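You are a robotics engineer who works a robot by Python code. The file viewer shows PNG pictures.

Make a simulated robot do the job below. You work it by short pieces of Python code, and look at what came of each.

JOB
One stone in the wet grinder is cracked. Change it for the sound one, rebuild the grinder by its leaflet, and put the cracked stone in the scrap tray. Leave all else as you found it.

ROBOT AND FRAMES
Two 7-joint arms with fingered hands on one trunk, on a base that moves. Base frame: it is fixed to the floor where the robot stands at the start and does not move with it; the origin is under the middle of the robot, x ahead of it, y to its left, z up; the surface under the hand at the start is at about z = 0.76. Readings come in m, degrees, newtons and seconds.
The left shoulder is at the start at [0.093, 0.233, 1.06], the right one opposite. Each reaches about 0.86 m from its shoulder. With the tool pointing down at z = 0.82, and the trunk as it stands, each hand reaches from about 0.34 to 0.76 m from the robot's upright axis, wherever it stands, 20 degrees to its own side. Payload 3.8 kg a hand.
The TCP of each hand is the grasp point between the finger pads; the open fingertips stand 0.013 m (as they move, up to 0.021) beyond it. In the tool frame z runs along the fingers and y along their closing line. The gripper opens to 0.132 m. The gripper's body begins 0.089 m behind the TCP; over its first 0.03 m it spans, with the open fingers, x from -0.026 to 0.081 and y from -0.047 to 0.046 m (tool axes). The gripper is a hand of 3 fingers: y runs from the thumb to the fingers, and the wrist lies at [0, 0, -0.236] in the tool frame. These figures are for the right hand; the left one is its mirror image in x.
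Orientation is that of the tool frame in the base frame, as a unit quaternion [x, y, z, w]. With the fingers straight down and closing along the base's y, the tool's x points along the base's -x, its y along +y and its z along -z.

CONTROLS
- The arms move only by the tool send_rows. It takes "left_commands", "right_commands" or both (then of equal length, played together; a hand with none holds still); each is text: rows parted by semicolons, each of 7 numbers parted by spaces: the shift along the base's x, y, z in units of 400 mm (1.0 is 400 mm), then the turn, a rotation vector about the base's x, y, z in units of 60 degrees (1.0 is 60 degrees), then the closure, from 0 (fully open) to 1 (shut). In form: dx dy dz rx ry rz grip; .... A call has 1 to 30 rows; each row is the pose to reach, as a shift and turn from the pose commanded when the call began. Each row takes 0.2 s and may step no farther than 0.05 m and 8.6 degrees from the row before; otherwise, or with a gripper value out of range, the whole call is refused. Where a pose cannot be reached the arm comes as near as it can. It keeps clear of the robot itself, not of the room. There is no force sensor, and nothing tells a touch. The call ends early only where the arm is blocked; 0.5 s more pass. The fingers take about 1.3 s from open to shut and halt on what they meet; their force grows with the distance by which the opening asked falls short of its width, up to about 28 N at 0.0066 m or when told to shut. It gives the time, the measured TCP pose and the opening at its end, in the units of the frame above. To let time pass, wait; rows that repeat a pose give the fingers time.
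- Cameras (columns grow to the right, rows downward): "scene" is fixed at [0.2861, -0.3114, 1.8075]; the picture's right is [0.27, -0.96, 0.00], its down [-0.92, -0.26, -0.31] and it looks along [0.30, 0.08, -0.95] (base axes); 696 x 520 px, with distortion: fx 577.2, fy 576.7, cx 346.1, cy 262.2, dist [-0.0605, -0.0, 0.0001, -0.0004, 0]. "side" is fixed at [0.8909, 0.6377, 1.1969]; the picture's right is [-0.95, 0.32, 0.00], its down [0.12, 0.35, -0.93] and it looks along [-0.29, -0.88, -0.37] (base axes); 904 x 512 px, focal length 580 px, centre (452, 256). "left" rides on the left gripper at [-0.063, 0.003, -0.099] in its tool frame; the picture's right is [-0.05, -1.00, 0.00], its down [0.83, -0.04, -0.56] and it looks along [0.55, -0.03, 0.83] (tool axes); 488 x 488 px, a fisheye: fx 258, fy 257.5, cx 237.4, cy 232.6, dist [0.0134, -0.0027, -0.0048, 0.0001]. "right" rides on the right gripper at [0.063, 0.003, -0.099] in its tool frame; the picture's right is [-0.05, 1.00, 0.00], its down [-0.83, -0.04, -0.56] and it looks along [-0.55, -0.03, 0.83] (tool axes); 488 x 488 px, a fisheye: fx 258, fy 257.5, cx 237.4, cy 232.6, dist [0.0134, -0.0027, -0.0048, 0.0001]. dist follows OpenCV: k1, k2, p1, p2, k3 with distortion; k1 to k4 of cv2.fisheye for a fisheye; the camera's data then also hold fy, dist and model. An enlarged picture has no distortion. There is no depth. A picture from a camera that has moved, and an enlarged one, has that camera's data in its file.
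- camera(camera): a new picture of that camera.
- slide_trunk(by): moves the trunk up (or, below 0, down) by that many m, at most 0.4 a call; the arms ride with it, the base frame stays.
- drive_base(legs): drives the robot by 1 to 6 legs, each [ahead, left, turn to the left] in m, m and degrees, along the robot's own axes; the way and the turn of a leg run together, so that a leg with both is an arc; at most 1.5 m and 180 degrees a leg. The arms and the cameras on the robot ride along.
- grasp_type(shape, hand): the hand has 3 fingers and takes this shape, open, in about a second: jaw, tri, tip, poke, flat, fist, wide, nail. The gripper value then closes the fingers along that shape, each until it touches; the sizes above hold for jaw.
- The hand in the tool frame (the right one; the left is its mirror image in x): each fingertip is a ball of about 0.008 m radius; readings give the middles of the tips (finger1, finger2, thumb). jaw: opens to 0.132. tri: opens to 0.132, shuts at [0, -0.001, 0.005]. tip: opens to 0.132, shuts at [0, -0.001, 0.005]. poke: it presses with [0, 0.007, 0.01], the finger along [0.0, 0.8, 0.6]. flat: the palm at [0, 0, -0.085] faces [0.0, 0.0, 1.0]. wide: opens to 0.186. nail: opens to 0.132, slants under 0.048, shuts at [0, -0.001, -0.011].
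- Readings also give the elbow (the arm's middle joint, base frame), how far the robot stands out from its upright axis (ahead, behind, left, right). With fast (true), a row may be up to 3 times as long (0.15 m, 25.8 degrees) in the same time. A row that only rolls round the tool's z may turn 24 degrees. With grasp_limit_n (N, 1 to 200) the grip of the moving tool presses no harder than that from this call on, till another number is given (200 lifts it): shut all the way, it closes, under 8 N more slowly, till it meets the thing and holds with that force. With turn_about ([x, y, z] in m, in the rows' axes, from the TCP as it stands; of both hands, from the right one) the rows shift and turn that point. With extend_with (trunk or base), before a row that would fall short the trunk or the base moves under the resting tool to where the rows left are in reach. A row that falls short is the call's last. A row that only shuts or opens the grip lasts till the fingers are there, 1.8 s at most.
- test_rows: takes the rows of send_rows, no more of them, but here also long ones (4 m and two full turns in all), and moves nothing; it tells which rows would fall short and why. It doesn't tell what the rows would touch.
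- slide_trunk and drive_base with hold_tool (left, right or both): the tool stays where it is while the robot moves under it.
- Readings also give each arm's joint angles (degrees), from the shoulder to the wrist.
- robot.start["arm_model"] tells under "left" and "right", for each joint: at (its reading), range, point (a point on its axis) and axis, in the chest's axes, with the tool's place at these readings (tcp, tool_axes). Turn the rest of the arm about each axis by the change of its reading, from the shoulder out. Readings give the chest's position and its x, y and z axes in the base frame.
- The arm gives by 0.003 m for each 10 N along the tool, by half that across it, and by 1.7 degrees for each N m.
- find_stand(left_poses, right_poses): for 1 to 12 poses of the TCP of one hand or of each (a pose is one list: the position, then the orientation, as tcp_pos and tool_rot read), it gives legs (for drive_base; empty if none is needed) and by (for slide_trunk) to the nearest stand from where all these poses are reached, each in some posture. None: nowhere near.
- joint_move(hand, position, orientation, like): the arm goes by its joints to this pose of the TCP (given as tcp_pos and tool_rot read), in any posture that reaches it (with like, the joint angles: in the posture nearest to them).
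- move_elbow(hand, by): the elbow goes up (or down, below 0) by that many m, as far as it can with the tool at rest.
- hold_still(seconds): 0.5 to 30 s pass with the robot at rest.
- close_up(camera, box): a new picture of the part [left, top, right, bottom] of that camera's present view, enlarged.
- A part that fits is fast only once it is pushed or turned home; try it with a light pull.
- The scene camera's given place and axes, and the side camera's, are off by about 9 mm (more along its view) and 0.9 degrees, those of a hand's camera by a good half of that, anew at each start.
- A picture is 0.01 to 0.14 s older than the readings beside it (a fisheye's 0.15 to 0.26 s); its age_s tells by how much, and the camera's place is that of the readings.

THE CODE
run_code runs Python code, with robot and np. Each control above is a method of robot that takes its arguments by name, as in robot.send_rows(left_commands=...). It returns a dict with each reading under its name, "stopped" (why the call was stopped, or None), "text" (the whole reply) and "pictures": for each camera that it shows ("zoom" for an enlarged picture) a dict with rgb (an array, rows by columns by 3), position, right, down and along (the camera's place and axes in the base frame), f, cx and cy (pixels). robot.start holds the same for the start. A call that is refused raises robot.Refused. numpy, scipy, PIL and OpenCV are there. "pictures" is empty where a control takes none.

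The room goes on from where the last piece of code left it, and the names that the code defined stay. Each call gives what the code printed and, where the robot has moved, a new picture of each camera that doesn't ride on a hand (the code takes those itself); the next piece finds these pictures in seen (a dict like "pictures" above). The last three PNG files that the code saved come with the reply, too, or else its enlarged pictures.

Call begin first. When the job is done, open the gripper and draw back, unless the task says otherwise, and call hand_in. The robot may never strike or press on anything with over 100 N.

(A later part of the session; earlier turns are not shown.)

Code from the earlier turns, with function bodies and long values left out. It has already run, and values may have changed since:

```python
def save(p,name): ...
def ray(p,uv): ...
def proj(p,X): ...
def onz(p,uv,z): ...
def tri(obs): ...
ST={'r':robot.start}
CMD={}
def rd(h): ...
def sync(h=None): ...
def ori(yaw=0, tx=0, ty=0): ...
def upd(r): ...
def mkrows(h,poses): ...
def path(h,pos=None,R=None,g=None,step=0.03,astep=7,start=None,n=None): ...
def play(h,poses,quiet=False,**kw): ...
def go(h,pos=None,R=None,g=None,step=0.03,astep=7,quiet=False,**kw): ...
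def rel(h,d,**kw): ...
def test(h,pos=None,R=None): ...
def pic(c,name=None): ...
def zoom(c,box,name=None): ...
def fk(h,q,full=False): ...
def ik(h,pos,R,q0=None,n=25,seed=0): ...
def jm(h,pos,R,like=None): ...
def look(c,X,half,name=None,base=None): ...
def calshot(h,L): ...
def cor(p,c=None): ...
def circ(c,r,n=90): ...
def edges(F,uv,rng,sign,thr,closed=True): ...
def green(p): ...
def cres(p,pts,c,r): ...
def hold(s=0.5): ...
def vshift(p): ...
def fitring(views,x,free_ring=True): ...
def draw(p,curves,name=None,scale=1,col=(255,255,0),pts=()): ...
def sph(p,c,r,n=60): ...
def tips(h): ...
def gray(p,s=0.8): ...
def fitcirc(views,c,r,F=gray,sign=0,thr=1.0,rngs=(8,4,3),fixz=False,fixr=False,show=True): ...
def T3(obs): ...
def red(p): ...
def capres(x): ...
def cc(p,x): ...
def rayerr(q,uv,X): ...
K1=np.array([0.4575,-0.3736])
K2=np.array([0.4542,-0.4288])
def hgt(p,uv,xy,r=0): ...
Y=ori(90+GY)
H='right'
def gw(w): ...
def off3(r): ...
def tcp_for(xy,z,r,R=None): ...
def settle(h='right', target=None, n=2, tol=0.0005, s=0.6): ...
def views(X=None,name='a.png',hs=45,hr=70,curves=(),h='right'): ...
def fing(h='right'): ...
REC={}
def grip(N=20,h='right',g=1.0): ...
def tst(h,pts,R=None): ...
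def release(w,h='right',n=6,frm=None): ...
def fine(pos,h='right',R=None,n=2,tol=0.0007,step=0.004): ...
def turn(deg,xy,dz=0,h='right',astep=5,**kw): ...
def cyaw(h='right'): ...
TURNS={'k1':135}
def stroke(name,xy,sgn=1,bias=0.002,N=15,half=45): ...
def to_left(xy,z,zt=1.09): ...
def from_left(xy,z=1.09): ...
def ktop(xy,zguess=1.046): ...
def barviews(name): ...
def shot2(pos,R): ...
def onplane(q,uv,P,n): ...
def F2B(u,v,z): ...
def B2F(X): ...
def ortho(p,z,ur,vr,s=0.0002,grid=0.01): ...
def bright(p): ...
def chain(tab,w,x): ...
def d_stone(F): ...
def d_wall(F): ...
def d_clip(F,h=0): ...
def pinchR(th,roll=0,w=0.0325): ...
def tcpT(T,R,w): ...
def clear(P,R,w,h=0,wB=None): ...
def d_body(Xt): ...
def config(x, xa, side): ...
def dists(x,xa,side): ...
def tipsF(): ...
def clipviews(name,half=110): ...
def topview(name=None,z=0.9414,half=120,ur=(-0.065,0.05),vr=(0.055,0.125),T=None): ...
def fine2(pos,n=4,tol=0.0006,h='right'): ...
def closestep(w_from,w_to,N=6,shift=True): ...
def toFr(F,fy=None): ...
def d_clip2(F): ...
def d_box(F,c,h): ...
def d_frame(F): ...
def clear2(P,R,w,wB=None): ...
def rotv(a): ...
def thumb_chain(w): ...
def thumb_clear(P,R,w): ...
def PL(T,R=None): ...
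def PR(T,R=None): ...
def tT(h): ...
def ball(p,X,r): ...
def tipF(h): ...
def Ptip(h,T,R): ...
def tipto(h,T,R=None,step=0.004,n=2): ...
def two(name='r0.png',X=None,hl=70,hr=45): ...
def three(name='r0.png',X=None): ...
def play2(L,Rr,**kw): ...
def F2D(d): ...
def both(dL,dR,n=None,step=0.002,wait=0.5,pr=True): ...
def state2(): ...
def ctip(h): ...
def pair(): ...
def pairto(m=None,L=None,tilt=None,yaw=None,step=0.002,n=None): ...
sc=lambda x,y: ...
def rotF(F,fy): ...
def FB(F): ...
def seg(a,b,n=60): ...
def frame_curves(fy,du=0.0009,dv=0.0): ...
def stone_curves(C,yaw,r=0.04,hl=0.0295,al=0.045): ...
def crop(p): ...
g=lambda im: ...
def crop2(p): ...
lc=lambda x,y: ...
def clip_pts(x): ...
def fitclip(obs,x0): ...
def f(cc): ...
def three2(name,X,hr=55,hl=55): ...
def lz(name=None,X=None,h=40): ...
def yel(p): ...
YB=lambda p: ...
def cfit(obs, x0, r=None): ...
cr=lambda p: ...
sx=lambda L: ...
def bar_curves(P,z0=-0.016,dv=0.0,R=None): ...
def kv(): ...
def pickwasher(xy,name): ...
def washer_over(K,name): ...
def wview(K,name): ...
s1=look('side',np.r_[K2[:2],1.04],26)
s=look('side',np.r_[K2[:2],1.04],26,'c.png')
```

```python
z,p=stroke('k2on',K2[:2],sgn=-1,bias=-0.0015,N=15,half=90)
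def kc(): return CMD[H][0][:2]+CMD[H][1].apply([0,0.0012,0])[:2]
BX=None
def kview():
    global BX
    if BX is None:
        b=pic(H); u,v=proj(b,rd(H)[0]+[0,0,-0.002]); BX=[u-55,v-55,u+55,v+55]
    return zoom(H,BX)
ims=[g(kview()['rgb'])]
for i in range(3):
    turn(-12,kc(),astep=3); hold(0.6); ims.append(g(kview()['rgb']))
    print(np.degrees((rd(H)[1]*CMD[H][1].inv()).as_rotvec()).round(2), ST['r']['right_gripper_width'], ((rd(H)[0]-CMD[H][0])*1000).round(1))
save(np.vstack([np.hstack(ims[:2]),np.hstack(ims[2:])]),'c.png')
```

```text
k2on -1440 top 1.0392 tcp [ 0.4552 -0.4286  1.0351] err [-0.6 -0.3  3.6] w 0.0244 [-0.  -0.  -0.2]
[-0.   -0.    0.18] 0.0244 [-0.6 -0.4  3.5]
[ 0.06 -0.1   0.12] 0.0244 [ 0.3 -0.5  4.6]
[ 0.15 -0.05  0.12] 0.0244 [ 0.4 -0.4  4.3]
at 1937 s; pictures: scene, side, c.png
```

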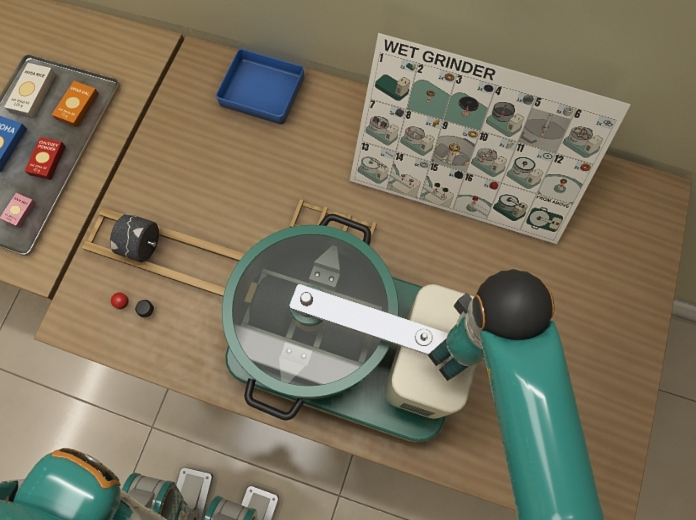

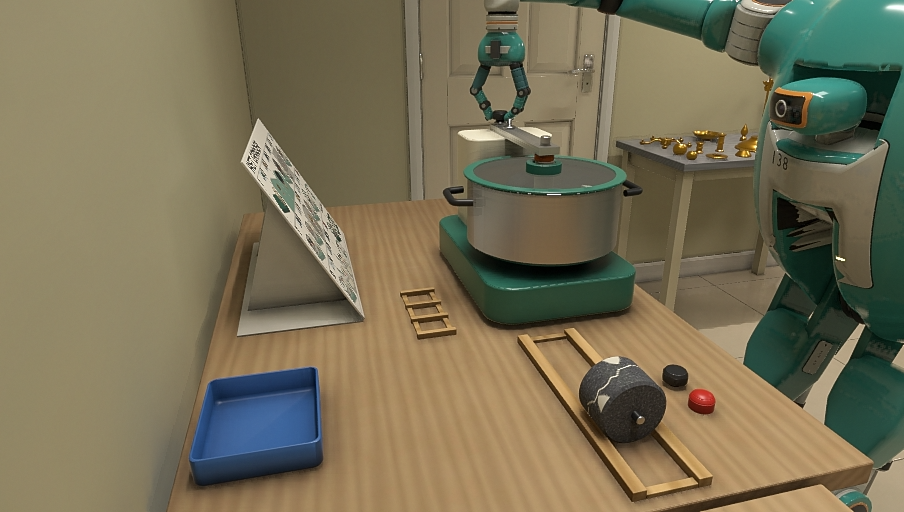

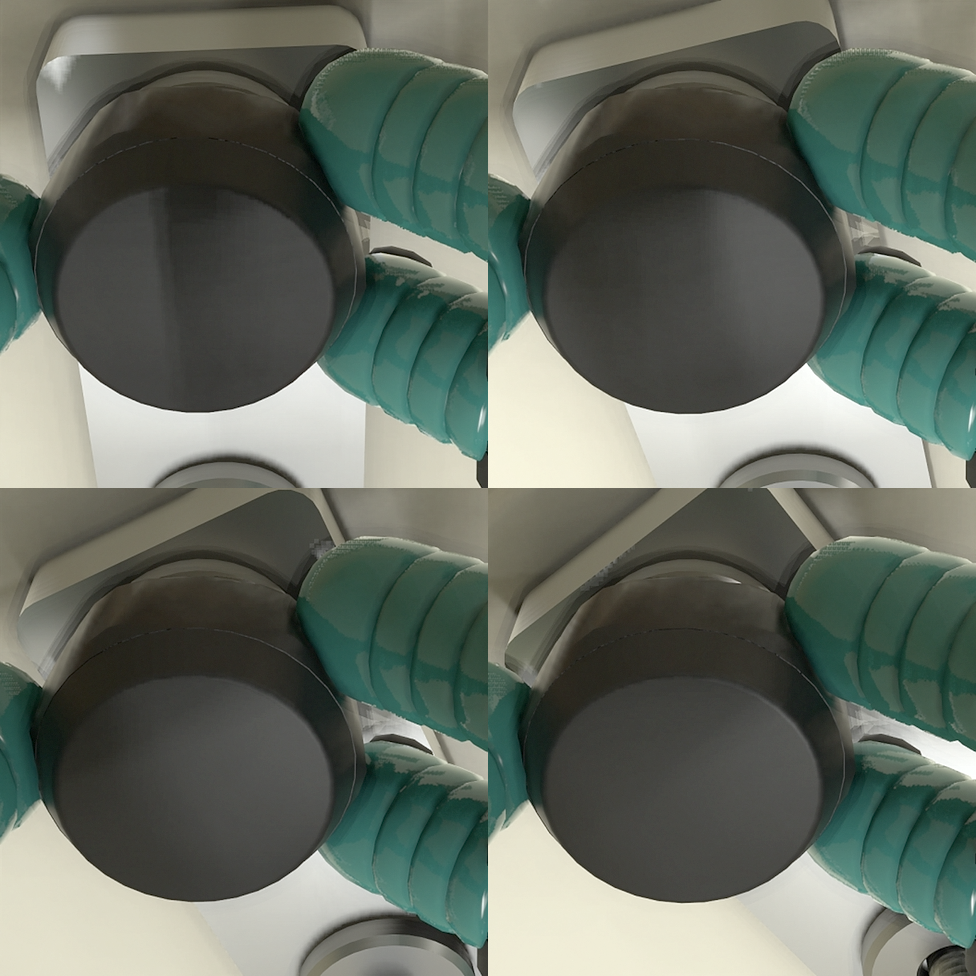

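```python
TURNS['k2on']-=36
ims=[]
for i in range(4):
    turn(-12,kc(),astep=3); hold(0.6); ims.append(g(kview()['rgb'])); TURNS['k2on']-=12
    print(TURNS['k2on'],np.degrees((rd(H)[1]*CMD[H][1].inv()).as_rotvec()).round(2), ST['r']['right_gripper_width'], ((rd(H)[0]-CMD[H][0])*1000).round(1), ktop(K2)[0])
save(np.vstack([np.hstack(ims[:2]),np.hstack(ims[2:])]),'c.png')
```

```text
-1488 [0.18 0.18 0.46] 0.0244 [ 0.2 -0.2  4.3] 1.0391474483092886
-1500 [ 0.16 -0.2   0.38] 0.0244 [ 0.8 -1.   4.8] 1.0391478349584828
-1512 [ 0.13 -0.1   0.4 ] 0.0244 [ 0.7 -0.9  4.8] 1.0391408100765895
-1524 [ 0.23 -0.11  0.66] 0.0244 [-0.2 -0.4  3.2] 1.037913128359565
at 1944 s; pictures: scene, side, c.png
```

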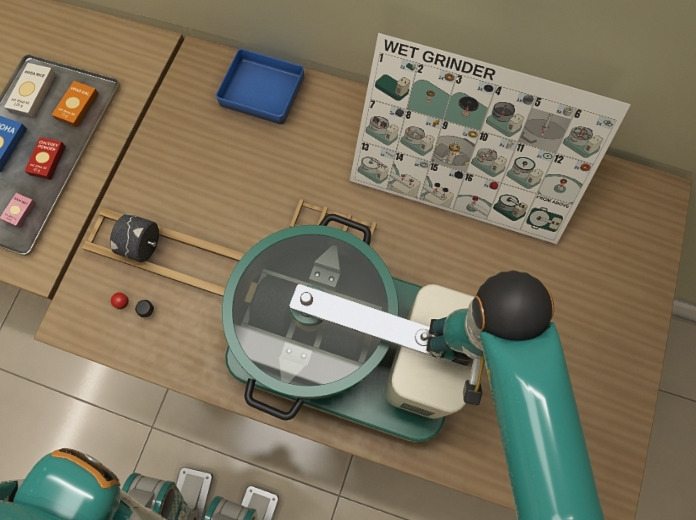

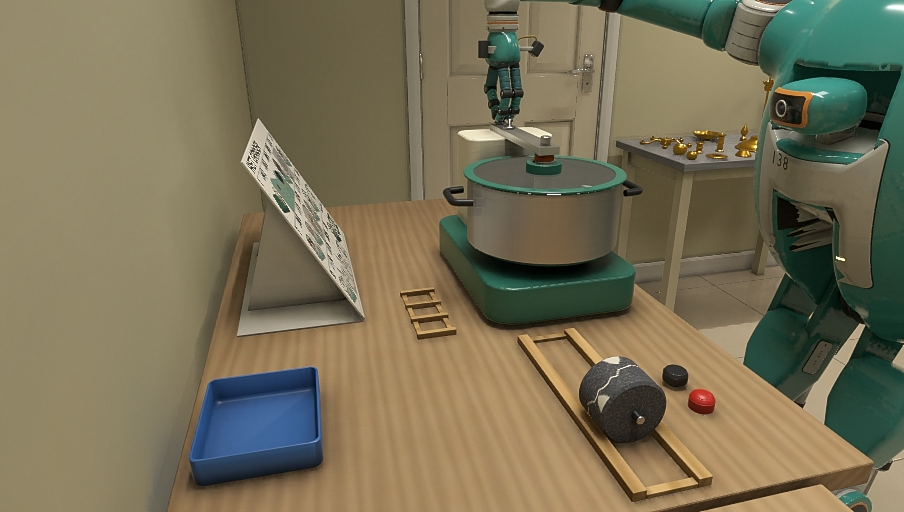

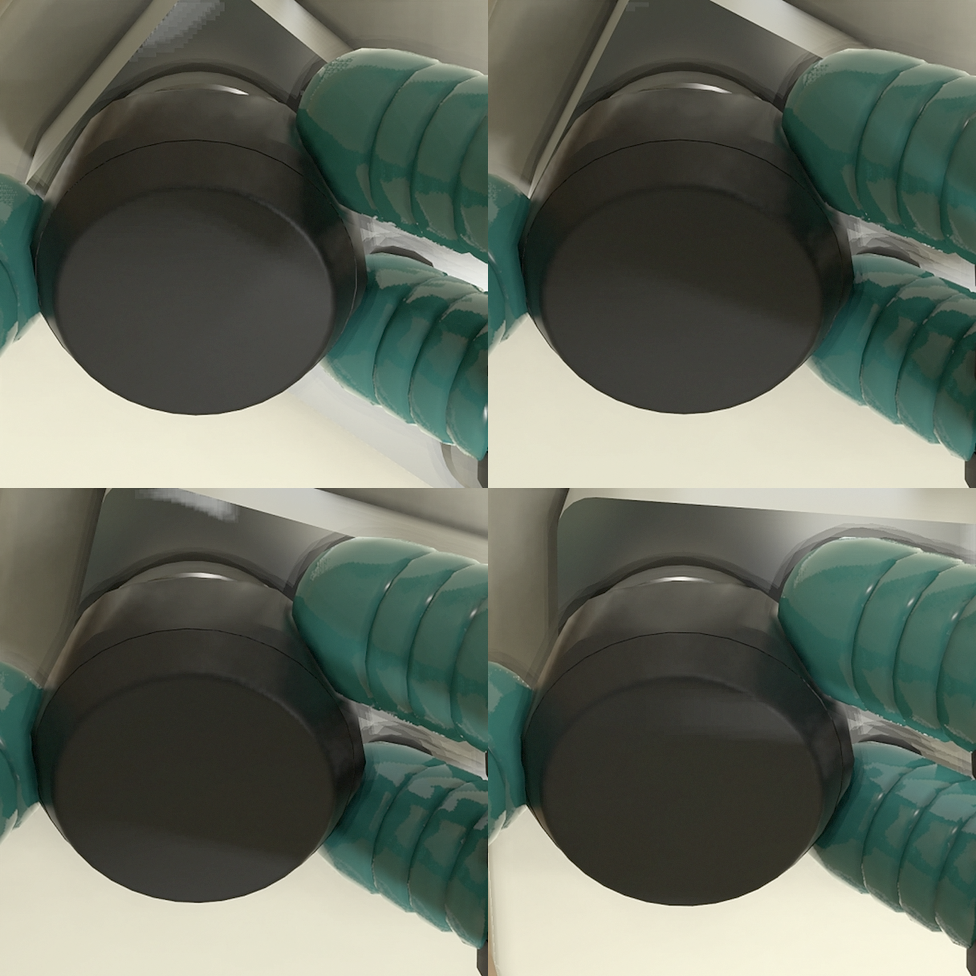

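```python
rel(H,[0,0,0.0015],quiet=True); release(0.045,n=3)
turn(84,kc(),astep=8); hold(0.6)
s1=look('side',np.r_[K2[:2],1.032],20); a1=kview(); print(ktop(K2)[0])
grip(20)
for i in range(2):
    turn(-10,kc(),astep=3); hold(0.6)
    print(np.degrees((rd(H)[1]*CMD[H][1].inv()).as_rotvec()).round(2), ST['r']['right_gripper_width'])
release(0.045,n=3); turn(20,kc(),astep=8); hold(0.6)
s2=look('side',np.r_[K2[:2],1.032],20); a2=kview(); print(ktop(K2)[0])
save(np.vstack([np.hstack([g(a1['rgb']),g(s1['rgb'][:488])]),np.hstack([g(a2['rgb']),g(s2['rgb'][:488])])]),'c.png')
```

```text
1.0391064341913352
w 0.0236 [[0.0116, 0.0207, 0.0055], [-0.0124, 0.0204, 0.0044], [0.0, -0.0207, 0.0035]] tcp [0.4569, -0.4279, 1.0355] err [1.1 0.4 2.5] [ 0.4  -0.09 -0.04]
[-0.   -0.    0.54] 0.0237
[-0.07 -0.32  0.86] 0.0235
1.0390838563598854
at 1960 s; pictures: scene, side, c.png
```

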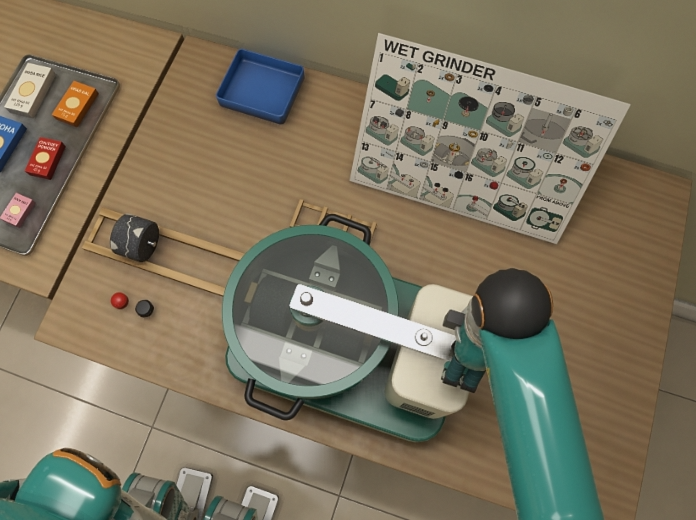

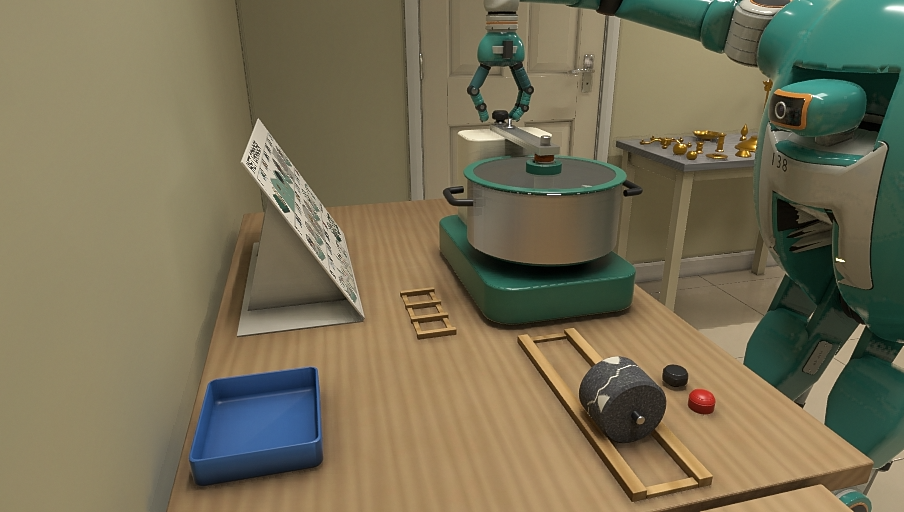

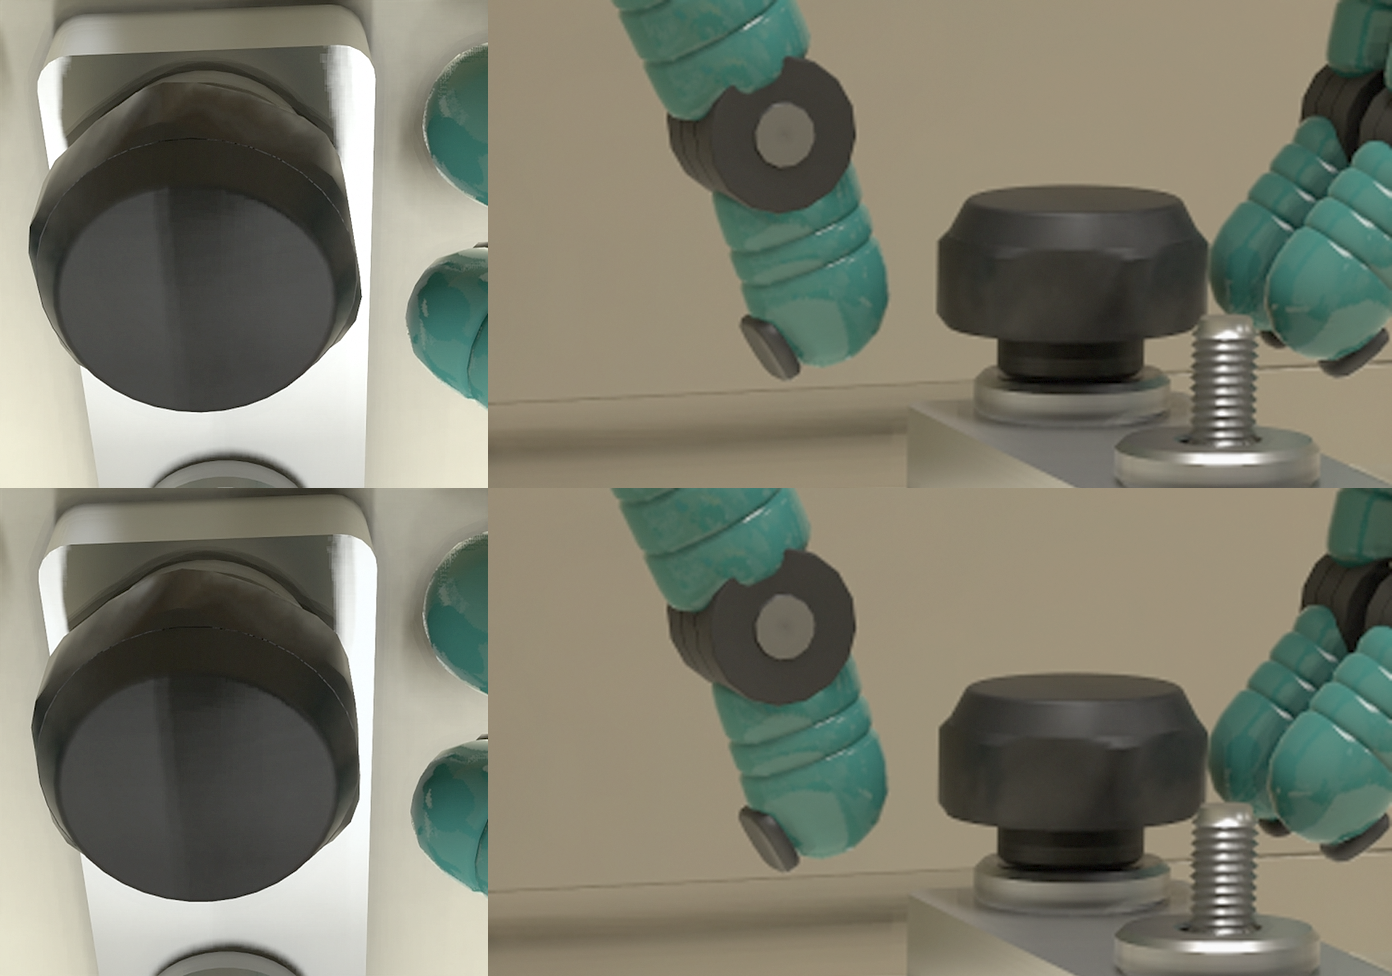

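```python
REC['k2done']={'side':s2,'hand':a2}
go(H,g=gw(0.05),quiet=True)
go(H,CMD[H][0]+[0,0,0.05],Y,step=0.01,quiet=True)
to_left((0.430,0.117),0.80)
a=look(H,[0.429,0.117,0.779],70)
q=cor(a) 
draw(q,[circ([0.429,0.117,0.779],0.013)],'c.png',1)
```

```text
at 1969 s; pictures: scene, side, c.png
```

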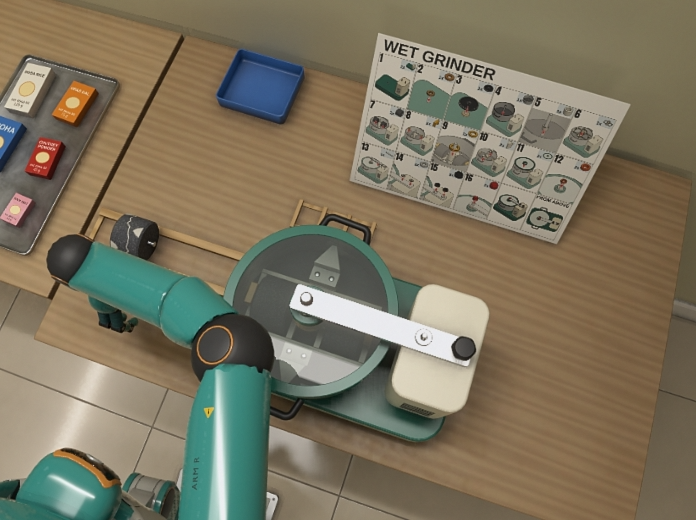

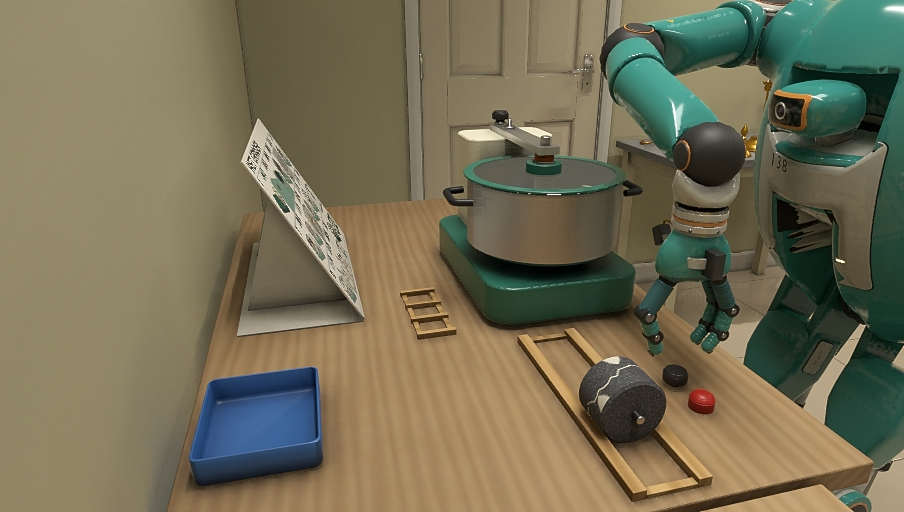

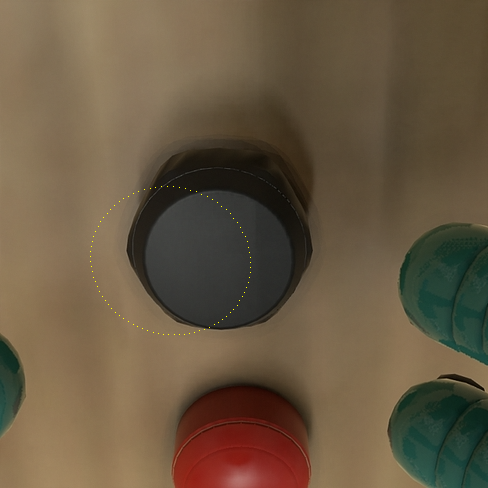

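```python
draw(a,[circ([0.429,0.117,0.779],0.013)],'c.png',1)
print(onz(cor(a),(220,260),0.779), onz(a,(220,260),0.779))
```

```text
[0.4272 0.117  0.779 ] [0.4336 0.1169 0.779 ]
at 1969 s; pictures: c.png
```

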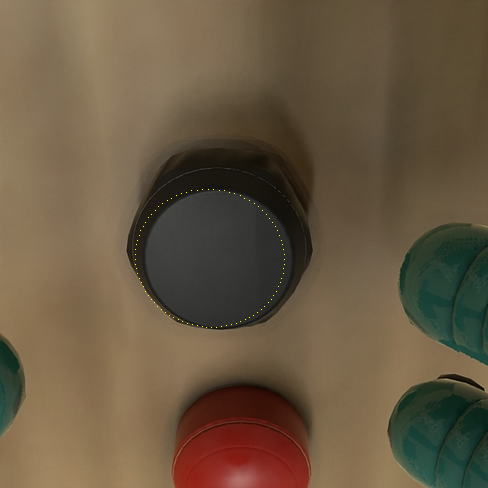

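```python
P=tcp_for((0.4273,0.117),0.7758,0.016)
go(H,[P[0],P[1],0.795],quiet=True,step=0.01); print(fine(P)*1000)
grip(15)
rel(H,[0,0,0.015],step=0.005); hold(0.5); fing(H)
from_left((0.4590,-0.3735),1.09)
print(fine([0.4595,-0.3730,1.0665])*1000); fing(H)
old=REC['k1up']
a=look(H,np.r_[K1[:2],1.06],70); s=zoom('side',[470,85,570,142])
save(np.vstack([np.hstack([g(old['hand']['rgb']),g(old['side']['rgb'][:488])]),np.hstack([g(a['rgb']),g(s['rgb'][:488])])]),'c.png')
```

```text
[-1.7057 -0.2333  0.4   ]
w 0.0253 [[0.0123, 0.022, 0.0044], [-0.0115, 0.0216, 0.0046], [-0.0002, -0.0193, 0.004]] tcp [0.4267, 0.1167, 0.7761] err [-1.  -1.2  3. ] [-0.   -0.16 -0.04]
right t=1977.7 pos [0.4279 0.1172 0.7891] err mm [ 0.2 -0.7  1. ] deg [-0.  -0.2 -0. ] w 0.0253
w 0.0253 [[0.0123, 0.022, 0.0044], [-0.0115, 0.0216, 0.0046], [-0.0002, -0.0193, 0.004]] tcp [0.428, 0.117, 0.7891] err [ 0.3 -0.9  1. ] [-0.   -0.16 -0.04]
[-0.4 -0.6 -0.1]
w 0.024 [[0.0119, 0.0204, 0.0048], [-0.012, 0.0215, 0.0049], [0.0002, -0.0199, 0.0039]] tcp [0.4591, -0.3736, 1.0664] err [ 0.5 -1.2  3.1] [-0.   -0.16 -0.04]
at 1990 s; pictures: scene, side, c.png
```

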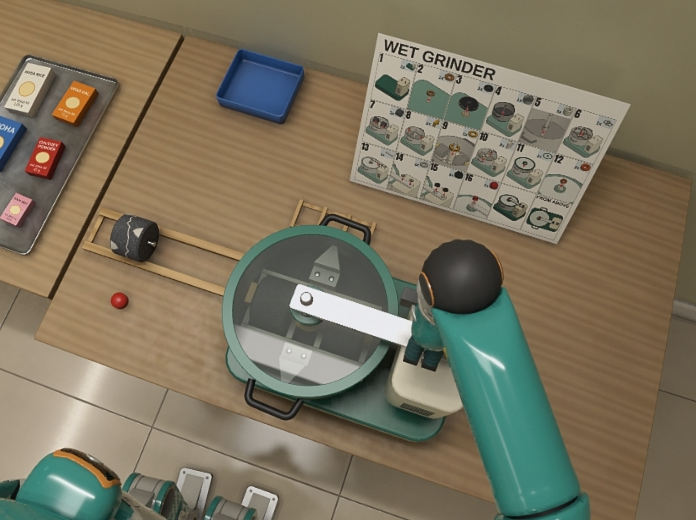

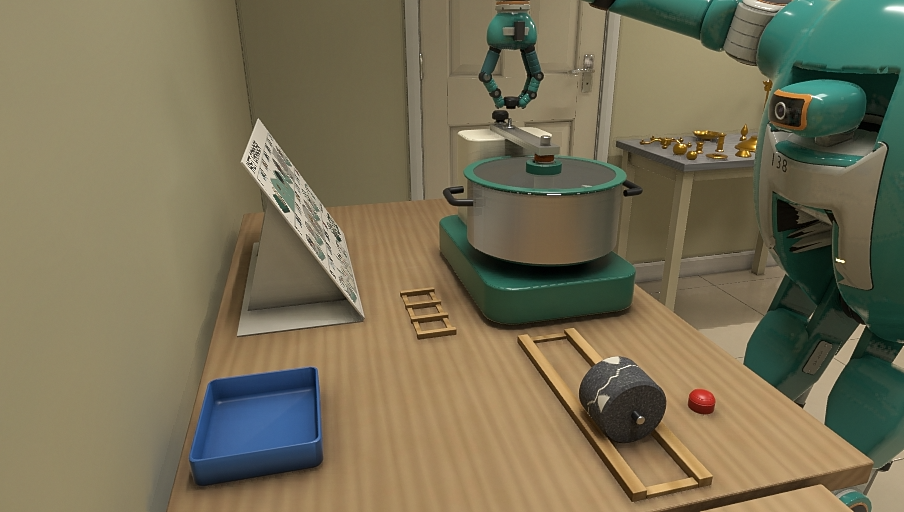

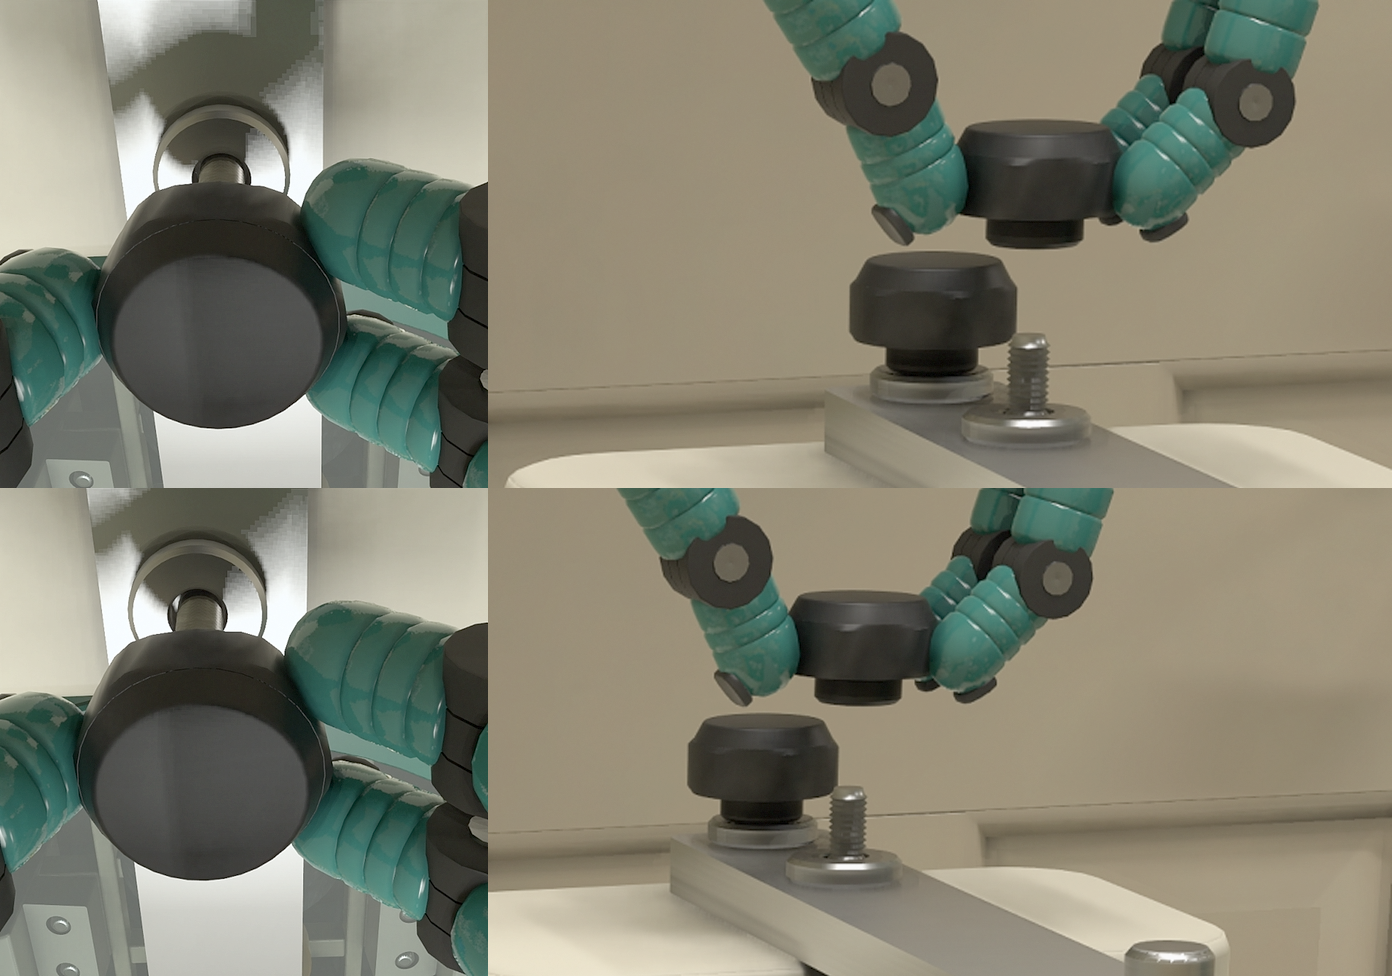

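```python
print(CMD[H][0])
rel(H,[0.0011,-0.0009,-0.013],step=0.003); hold(0.6)
a=look(H,np.r_[K1[:2],1.05],60); s=look('side',np.r_[K1[:2],1.04],26)
save(np.hstack([g(a['rgb']),g(s['rgb'][:488])]),'c.png'); print(ktop(K1)[0], s['f'])
```

```text
[ 0.4586 -0.3724  1.0633]
right t=1991.5 pos [ 0.4595 -0.3729  1.0529] err mm [-0.2  0.4  2.6] deg [-0.  -0.2 -0. ] w 0.024
1.057643965427006 9280.8
at 1992 s; pictures: scene, side, c.png
```

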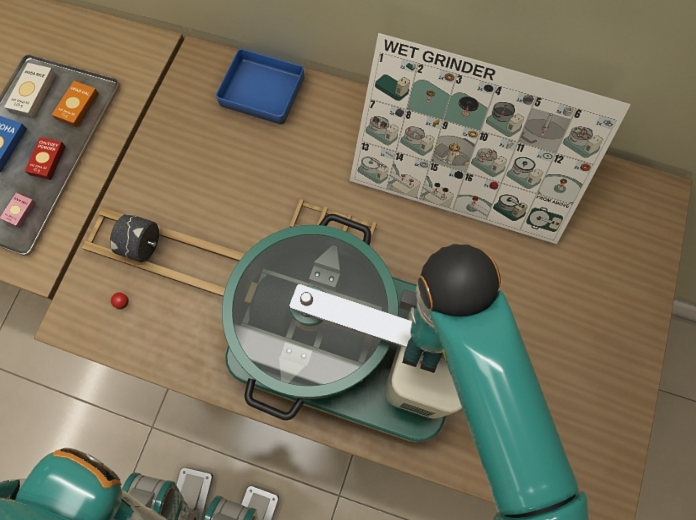

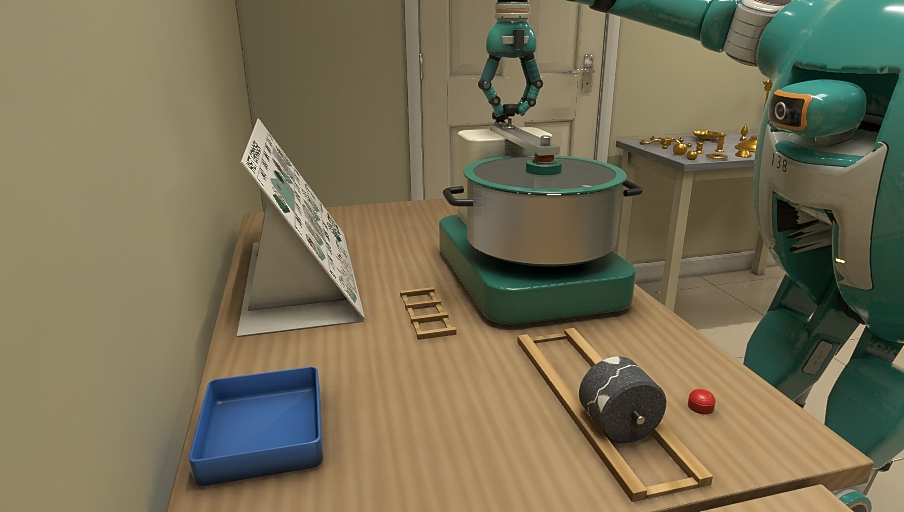

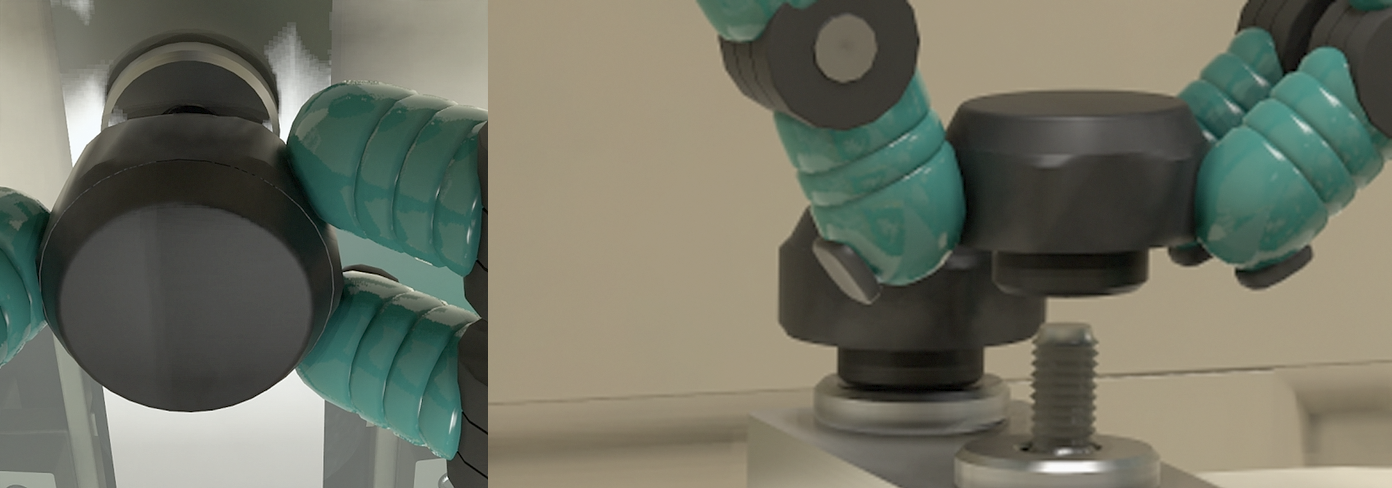

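```python
rel(H,F2D([0.0005,-0.0001,-0.003]),step=0.002); hold(0.6); print(ktop(K1)[0])
s0=look('side',np.r_[K1[:2],1.04],26)
rel(H,[0,0,-0.005],step=0.001); hold(0.6); fing(H)
s=look('side',np.r_[K1[:2],1.04],26)
save(np.hstack([g(s0['rgb'][:,250:900]),g(s['rgb'][:,250:900])]),'c.png'); print(ktop(K1)[0], s['f'])
```

```text
right t=1992.6 pos [ 0.4612 -0.3752  1.0497] err mm [ 1.  -1.8  2.4] deg [-0.  -0.2 -0. ] w 0.0245
1.0551634485576273
right t=1994.5 pos [ 0.4614 -0.3745  1.0443] err mm [ 1.2 -1.1  2. ] deg [-0.  -0.2 -0. ] w 0.0246
w 0.0246 [[0.0125, 0.0213, 0.0054], [-0.0124, 0.0203, 0.0037], [0.0002, -0.0199, 0.0039]] tcp [0.4613, -0.3745, 1.0443] err [ 1.1 -1.1  2. ] [-0.   -0.16 -0.04]
1.049303478589867 9280.8
at 1995 s; pictures: scene, side, c.png
```

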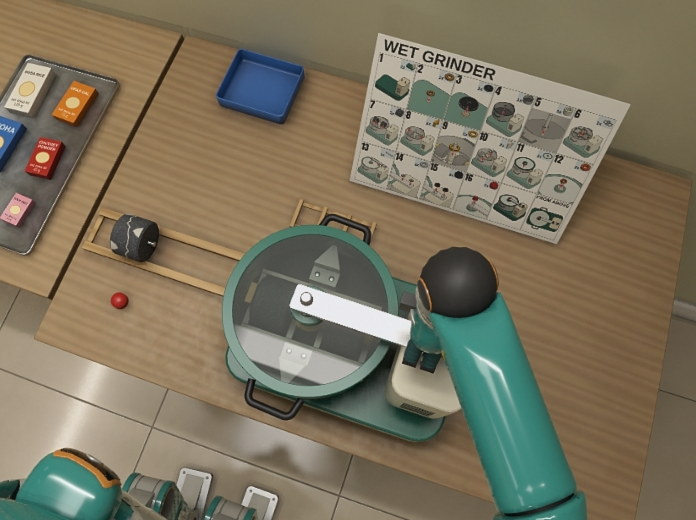

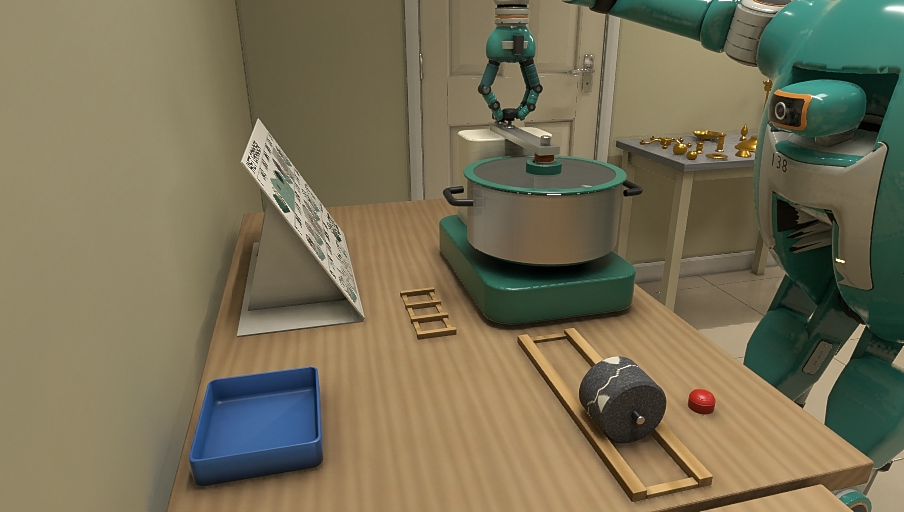

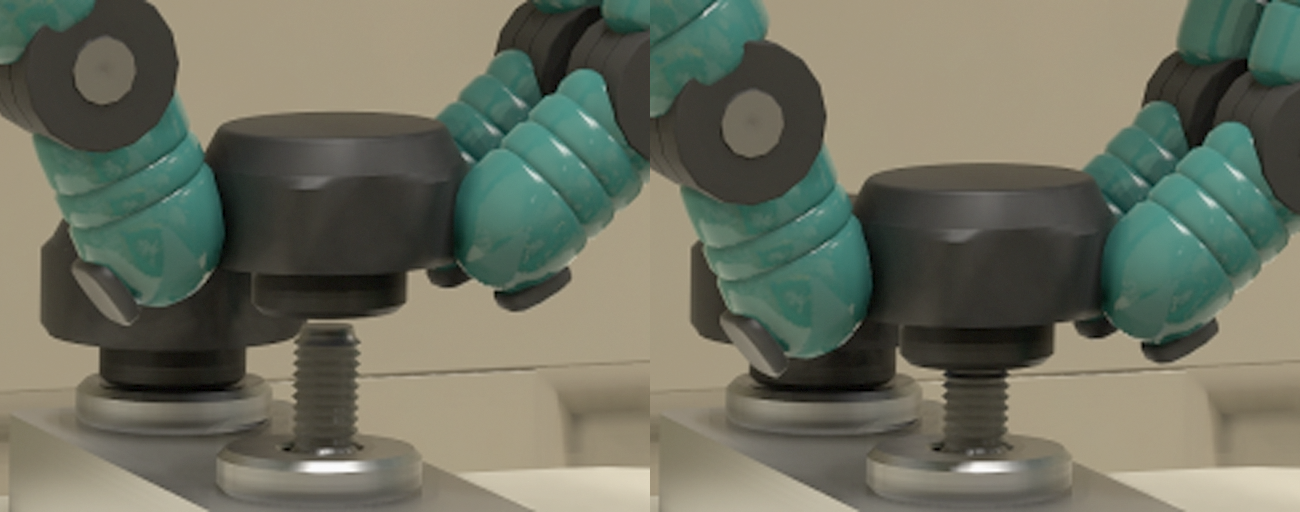

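```python
rel(H,[0,0,-0.0058],step=0.001); hold(0.6); print(ktop(K1)[0])
release(0.045,n=4); print(ktop(K1)[0])
TURNS['k1on']=0
go(H,[0.4594,-0.3734,1.0380],quiet=True); hold(0.5); grip(15)
rel(H,[0,0,-0.0015],quiet=True,step=0.001)
for i in range(4):
    z,p=stroke('k1on',K1[:2],sgn=-1,bias=-0.0015,N=15,half=45)
s=look('side',np.r_[K1[:2],1.04],26,'c.png')
```

```text
right t=1996.5 pos [ 0.461  -0.3746  1.0392] err mm [ 0.8 -1.2  2.7] deg [ 0.1 -0.2 -0. ] w 0.0245
1.0441262622120193
1.0441264264668115
w 0.0264 [[0.0125, 0.0204, 0.0043], [-0.0114, 0.0199, 0.0053], [-0.0005, -0.0222, 0.0037]] tcp [0.459, -0.3754, 1.0399] err [-0.4 -2.   1.9] [ 0.   -0.   -0.04]
k1on -90 top 1.0438 tcp [ 0.4603 -0.3754  1.0395] err [ 0.9 -2.   3.3] w 0.0247 [ 0.1 -0.1 -0.1]
k1on -180 top 1.0435 tcp [ 0.4592 -0.3742  1.0398] err [-0.2 -0.8  3.9] w 0.0246 [-0.1  0.1 -0.2]
k1on -270 top 1.0432 tcp [ 0.4595 -0.3738  1.0373] err [ 0.1 -0.4  1.7] w 0.0261 [-0.  -0.2 -0.4]
k1on -360 top 1.0429 tcp [ 0.4595 -0.3752  1.0388] err [ 0.1 -1.8  3.6] w 0.0263 [-0.1 -0.1 -0.2]
at 2048 s; pictures: scene, side, c.png
```

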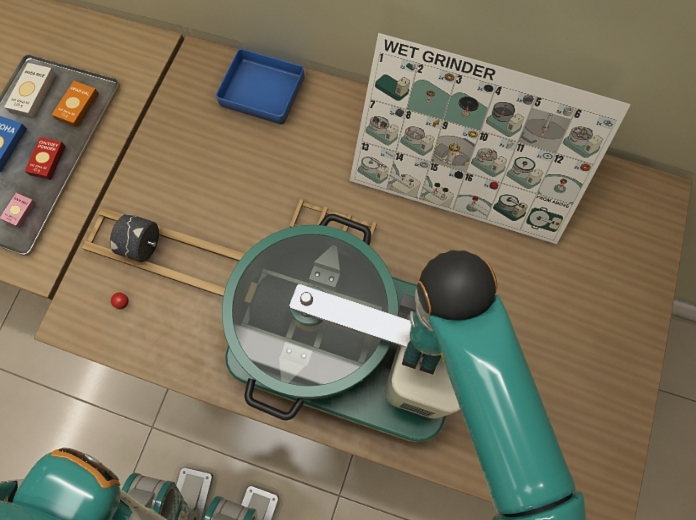

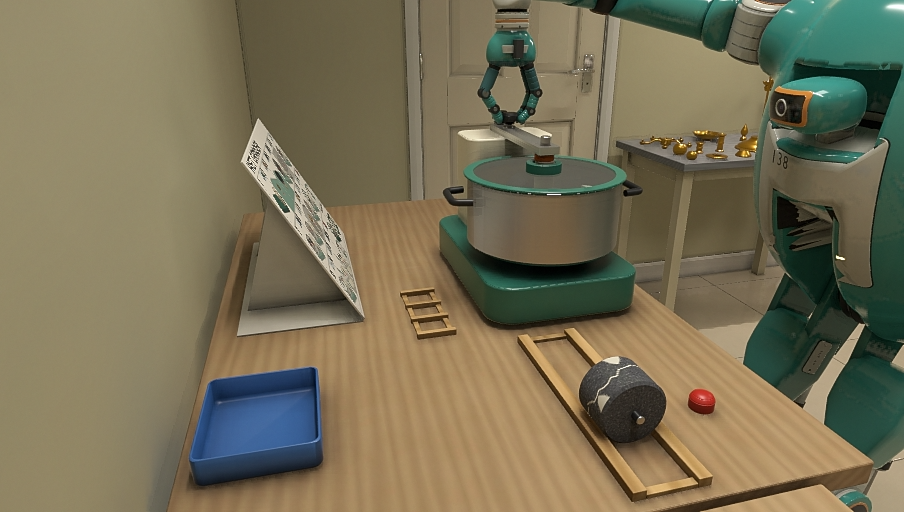

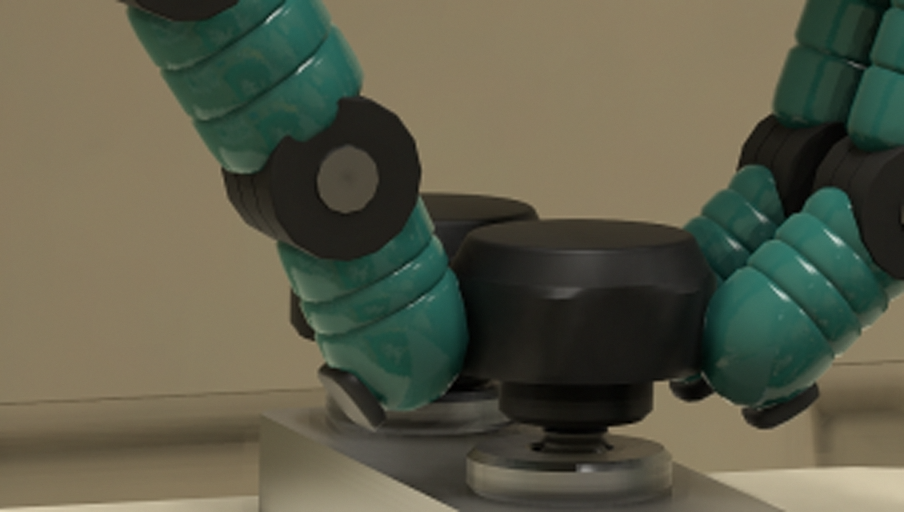

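```python
for i in range(6):
    z,p=stroke('k1on',K1[:2],sgn=-1,bias=-0.0015,N=15,half=45)
```

```text
k1on -450 top 1.0426 tcp [ 0.4596 -0.3743  1.0383] err [ 0.2 -0.9  3.4] w 0.0257 [ 0.1 -0.2 -0. ]
k1on -540 top 1.0423 tcp [ 0.4581 -0.3737  1.0367] err [-1.3 -0.3  2.1] w 0.0259 [ 0.2 -0.   0.2]
k1on -630 top 1.0420 tcp [ 0.4584 -0.3737  1.0372] err [-1.  -0.3  2.9] w 0.0254 [ 0.1  0.1 -0.2]
k1on -720 top 1.0417 tcp [ 0.4609 -0.3742  1.0377] err [ 1.5 -0.8  3.7] w 0.0252 [ 0.  -0.  -0.1]
k1on -810 top 1.0414 tcp [ 0.46   -0.3735  1.0366] err [ 0.6 -0.1  2.9] w 0.0266 [ 0.2 -0.2 -0.3]
k1on -900 top 1.0411 tcp [ 0.4594 -0.3753  1.0363] err [ 0.  -1.9  2.9] w 0.0264 [ 0.2 -0.1 -0.1]
at 2115 s; pictures: scene, side, 3127_zoom.png, 3138_zoom.png, 3149_zoom.png
```

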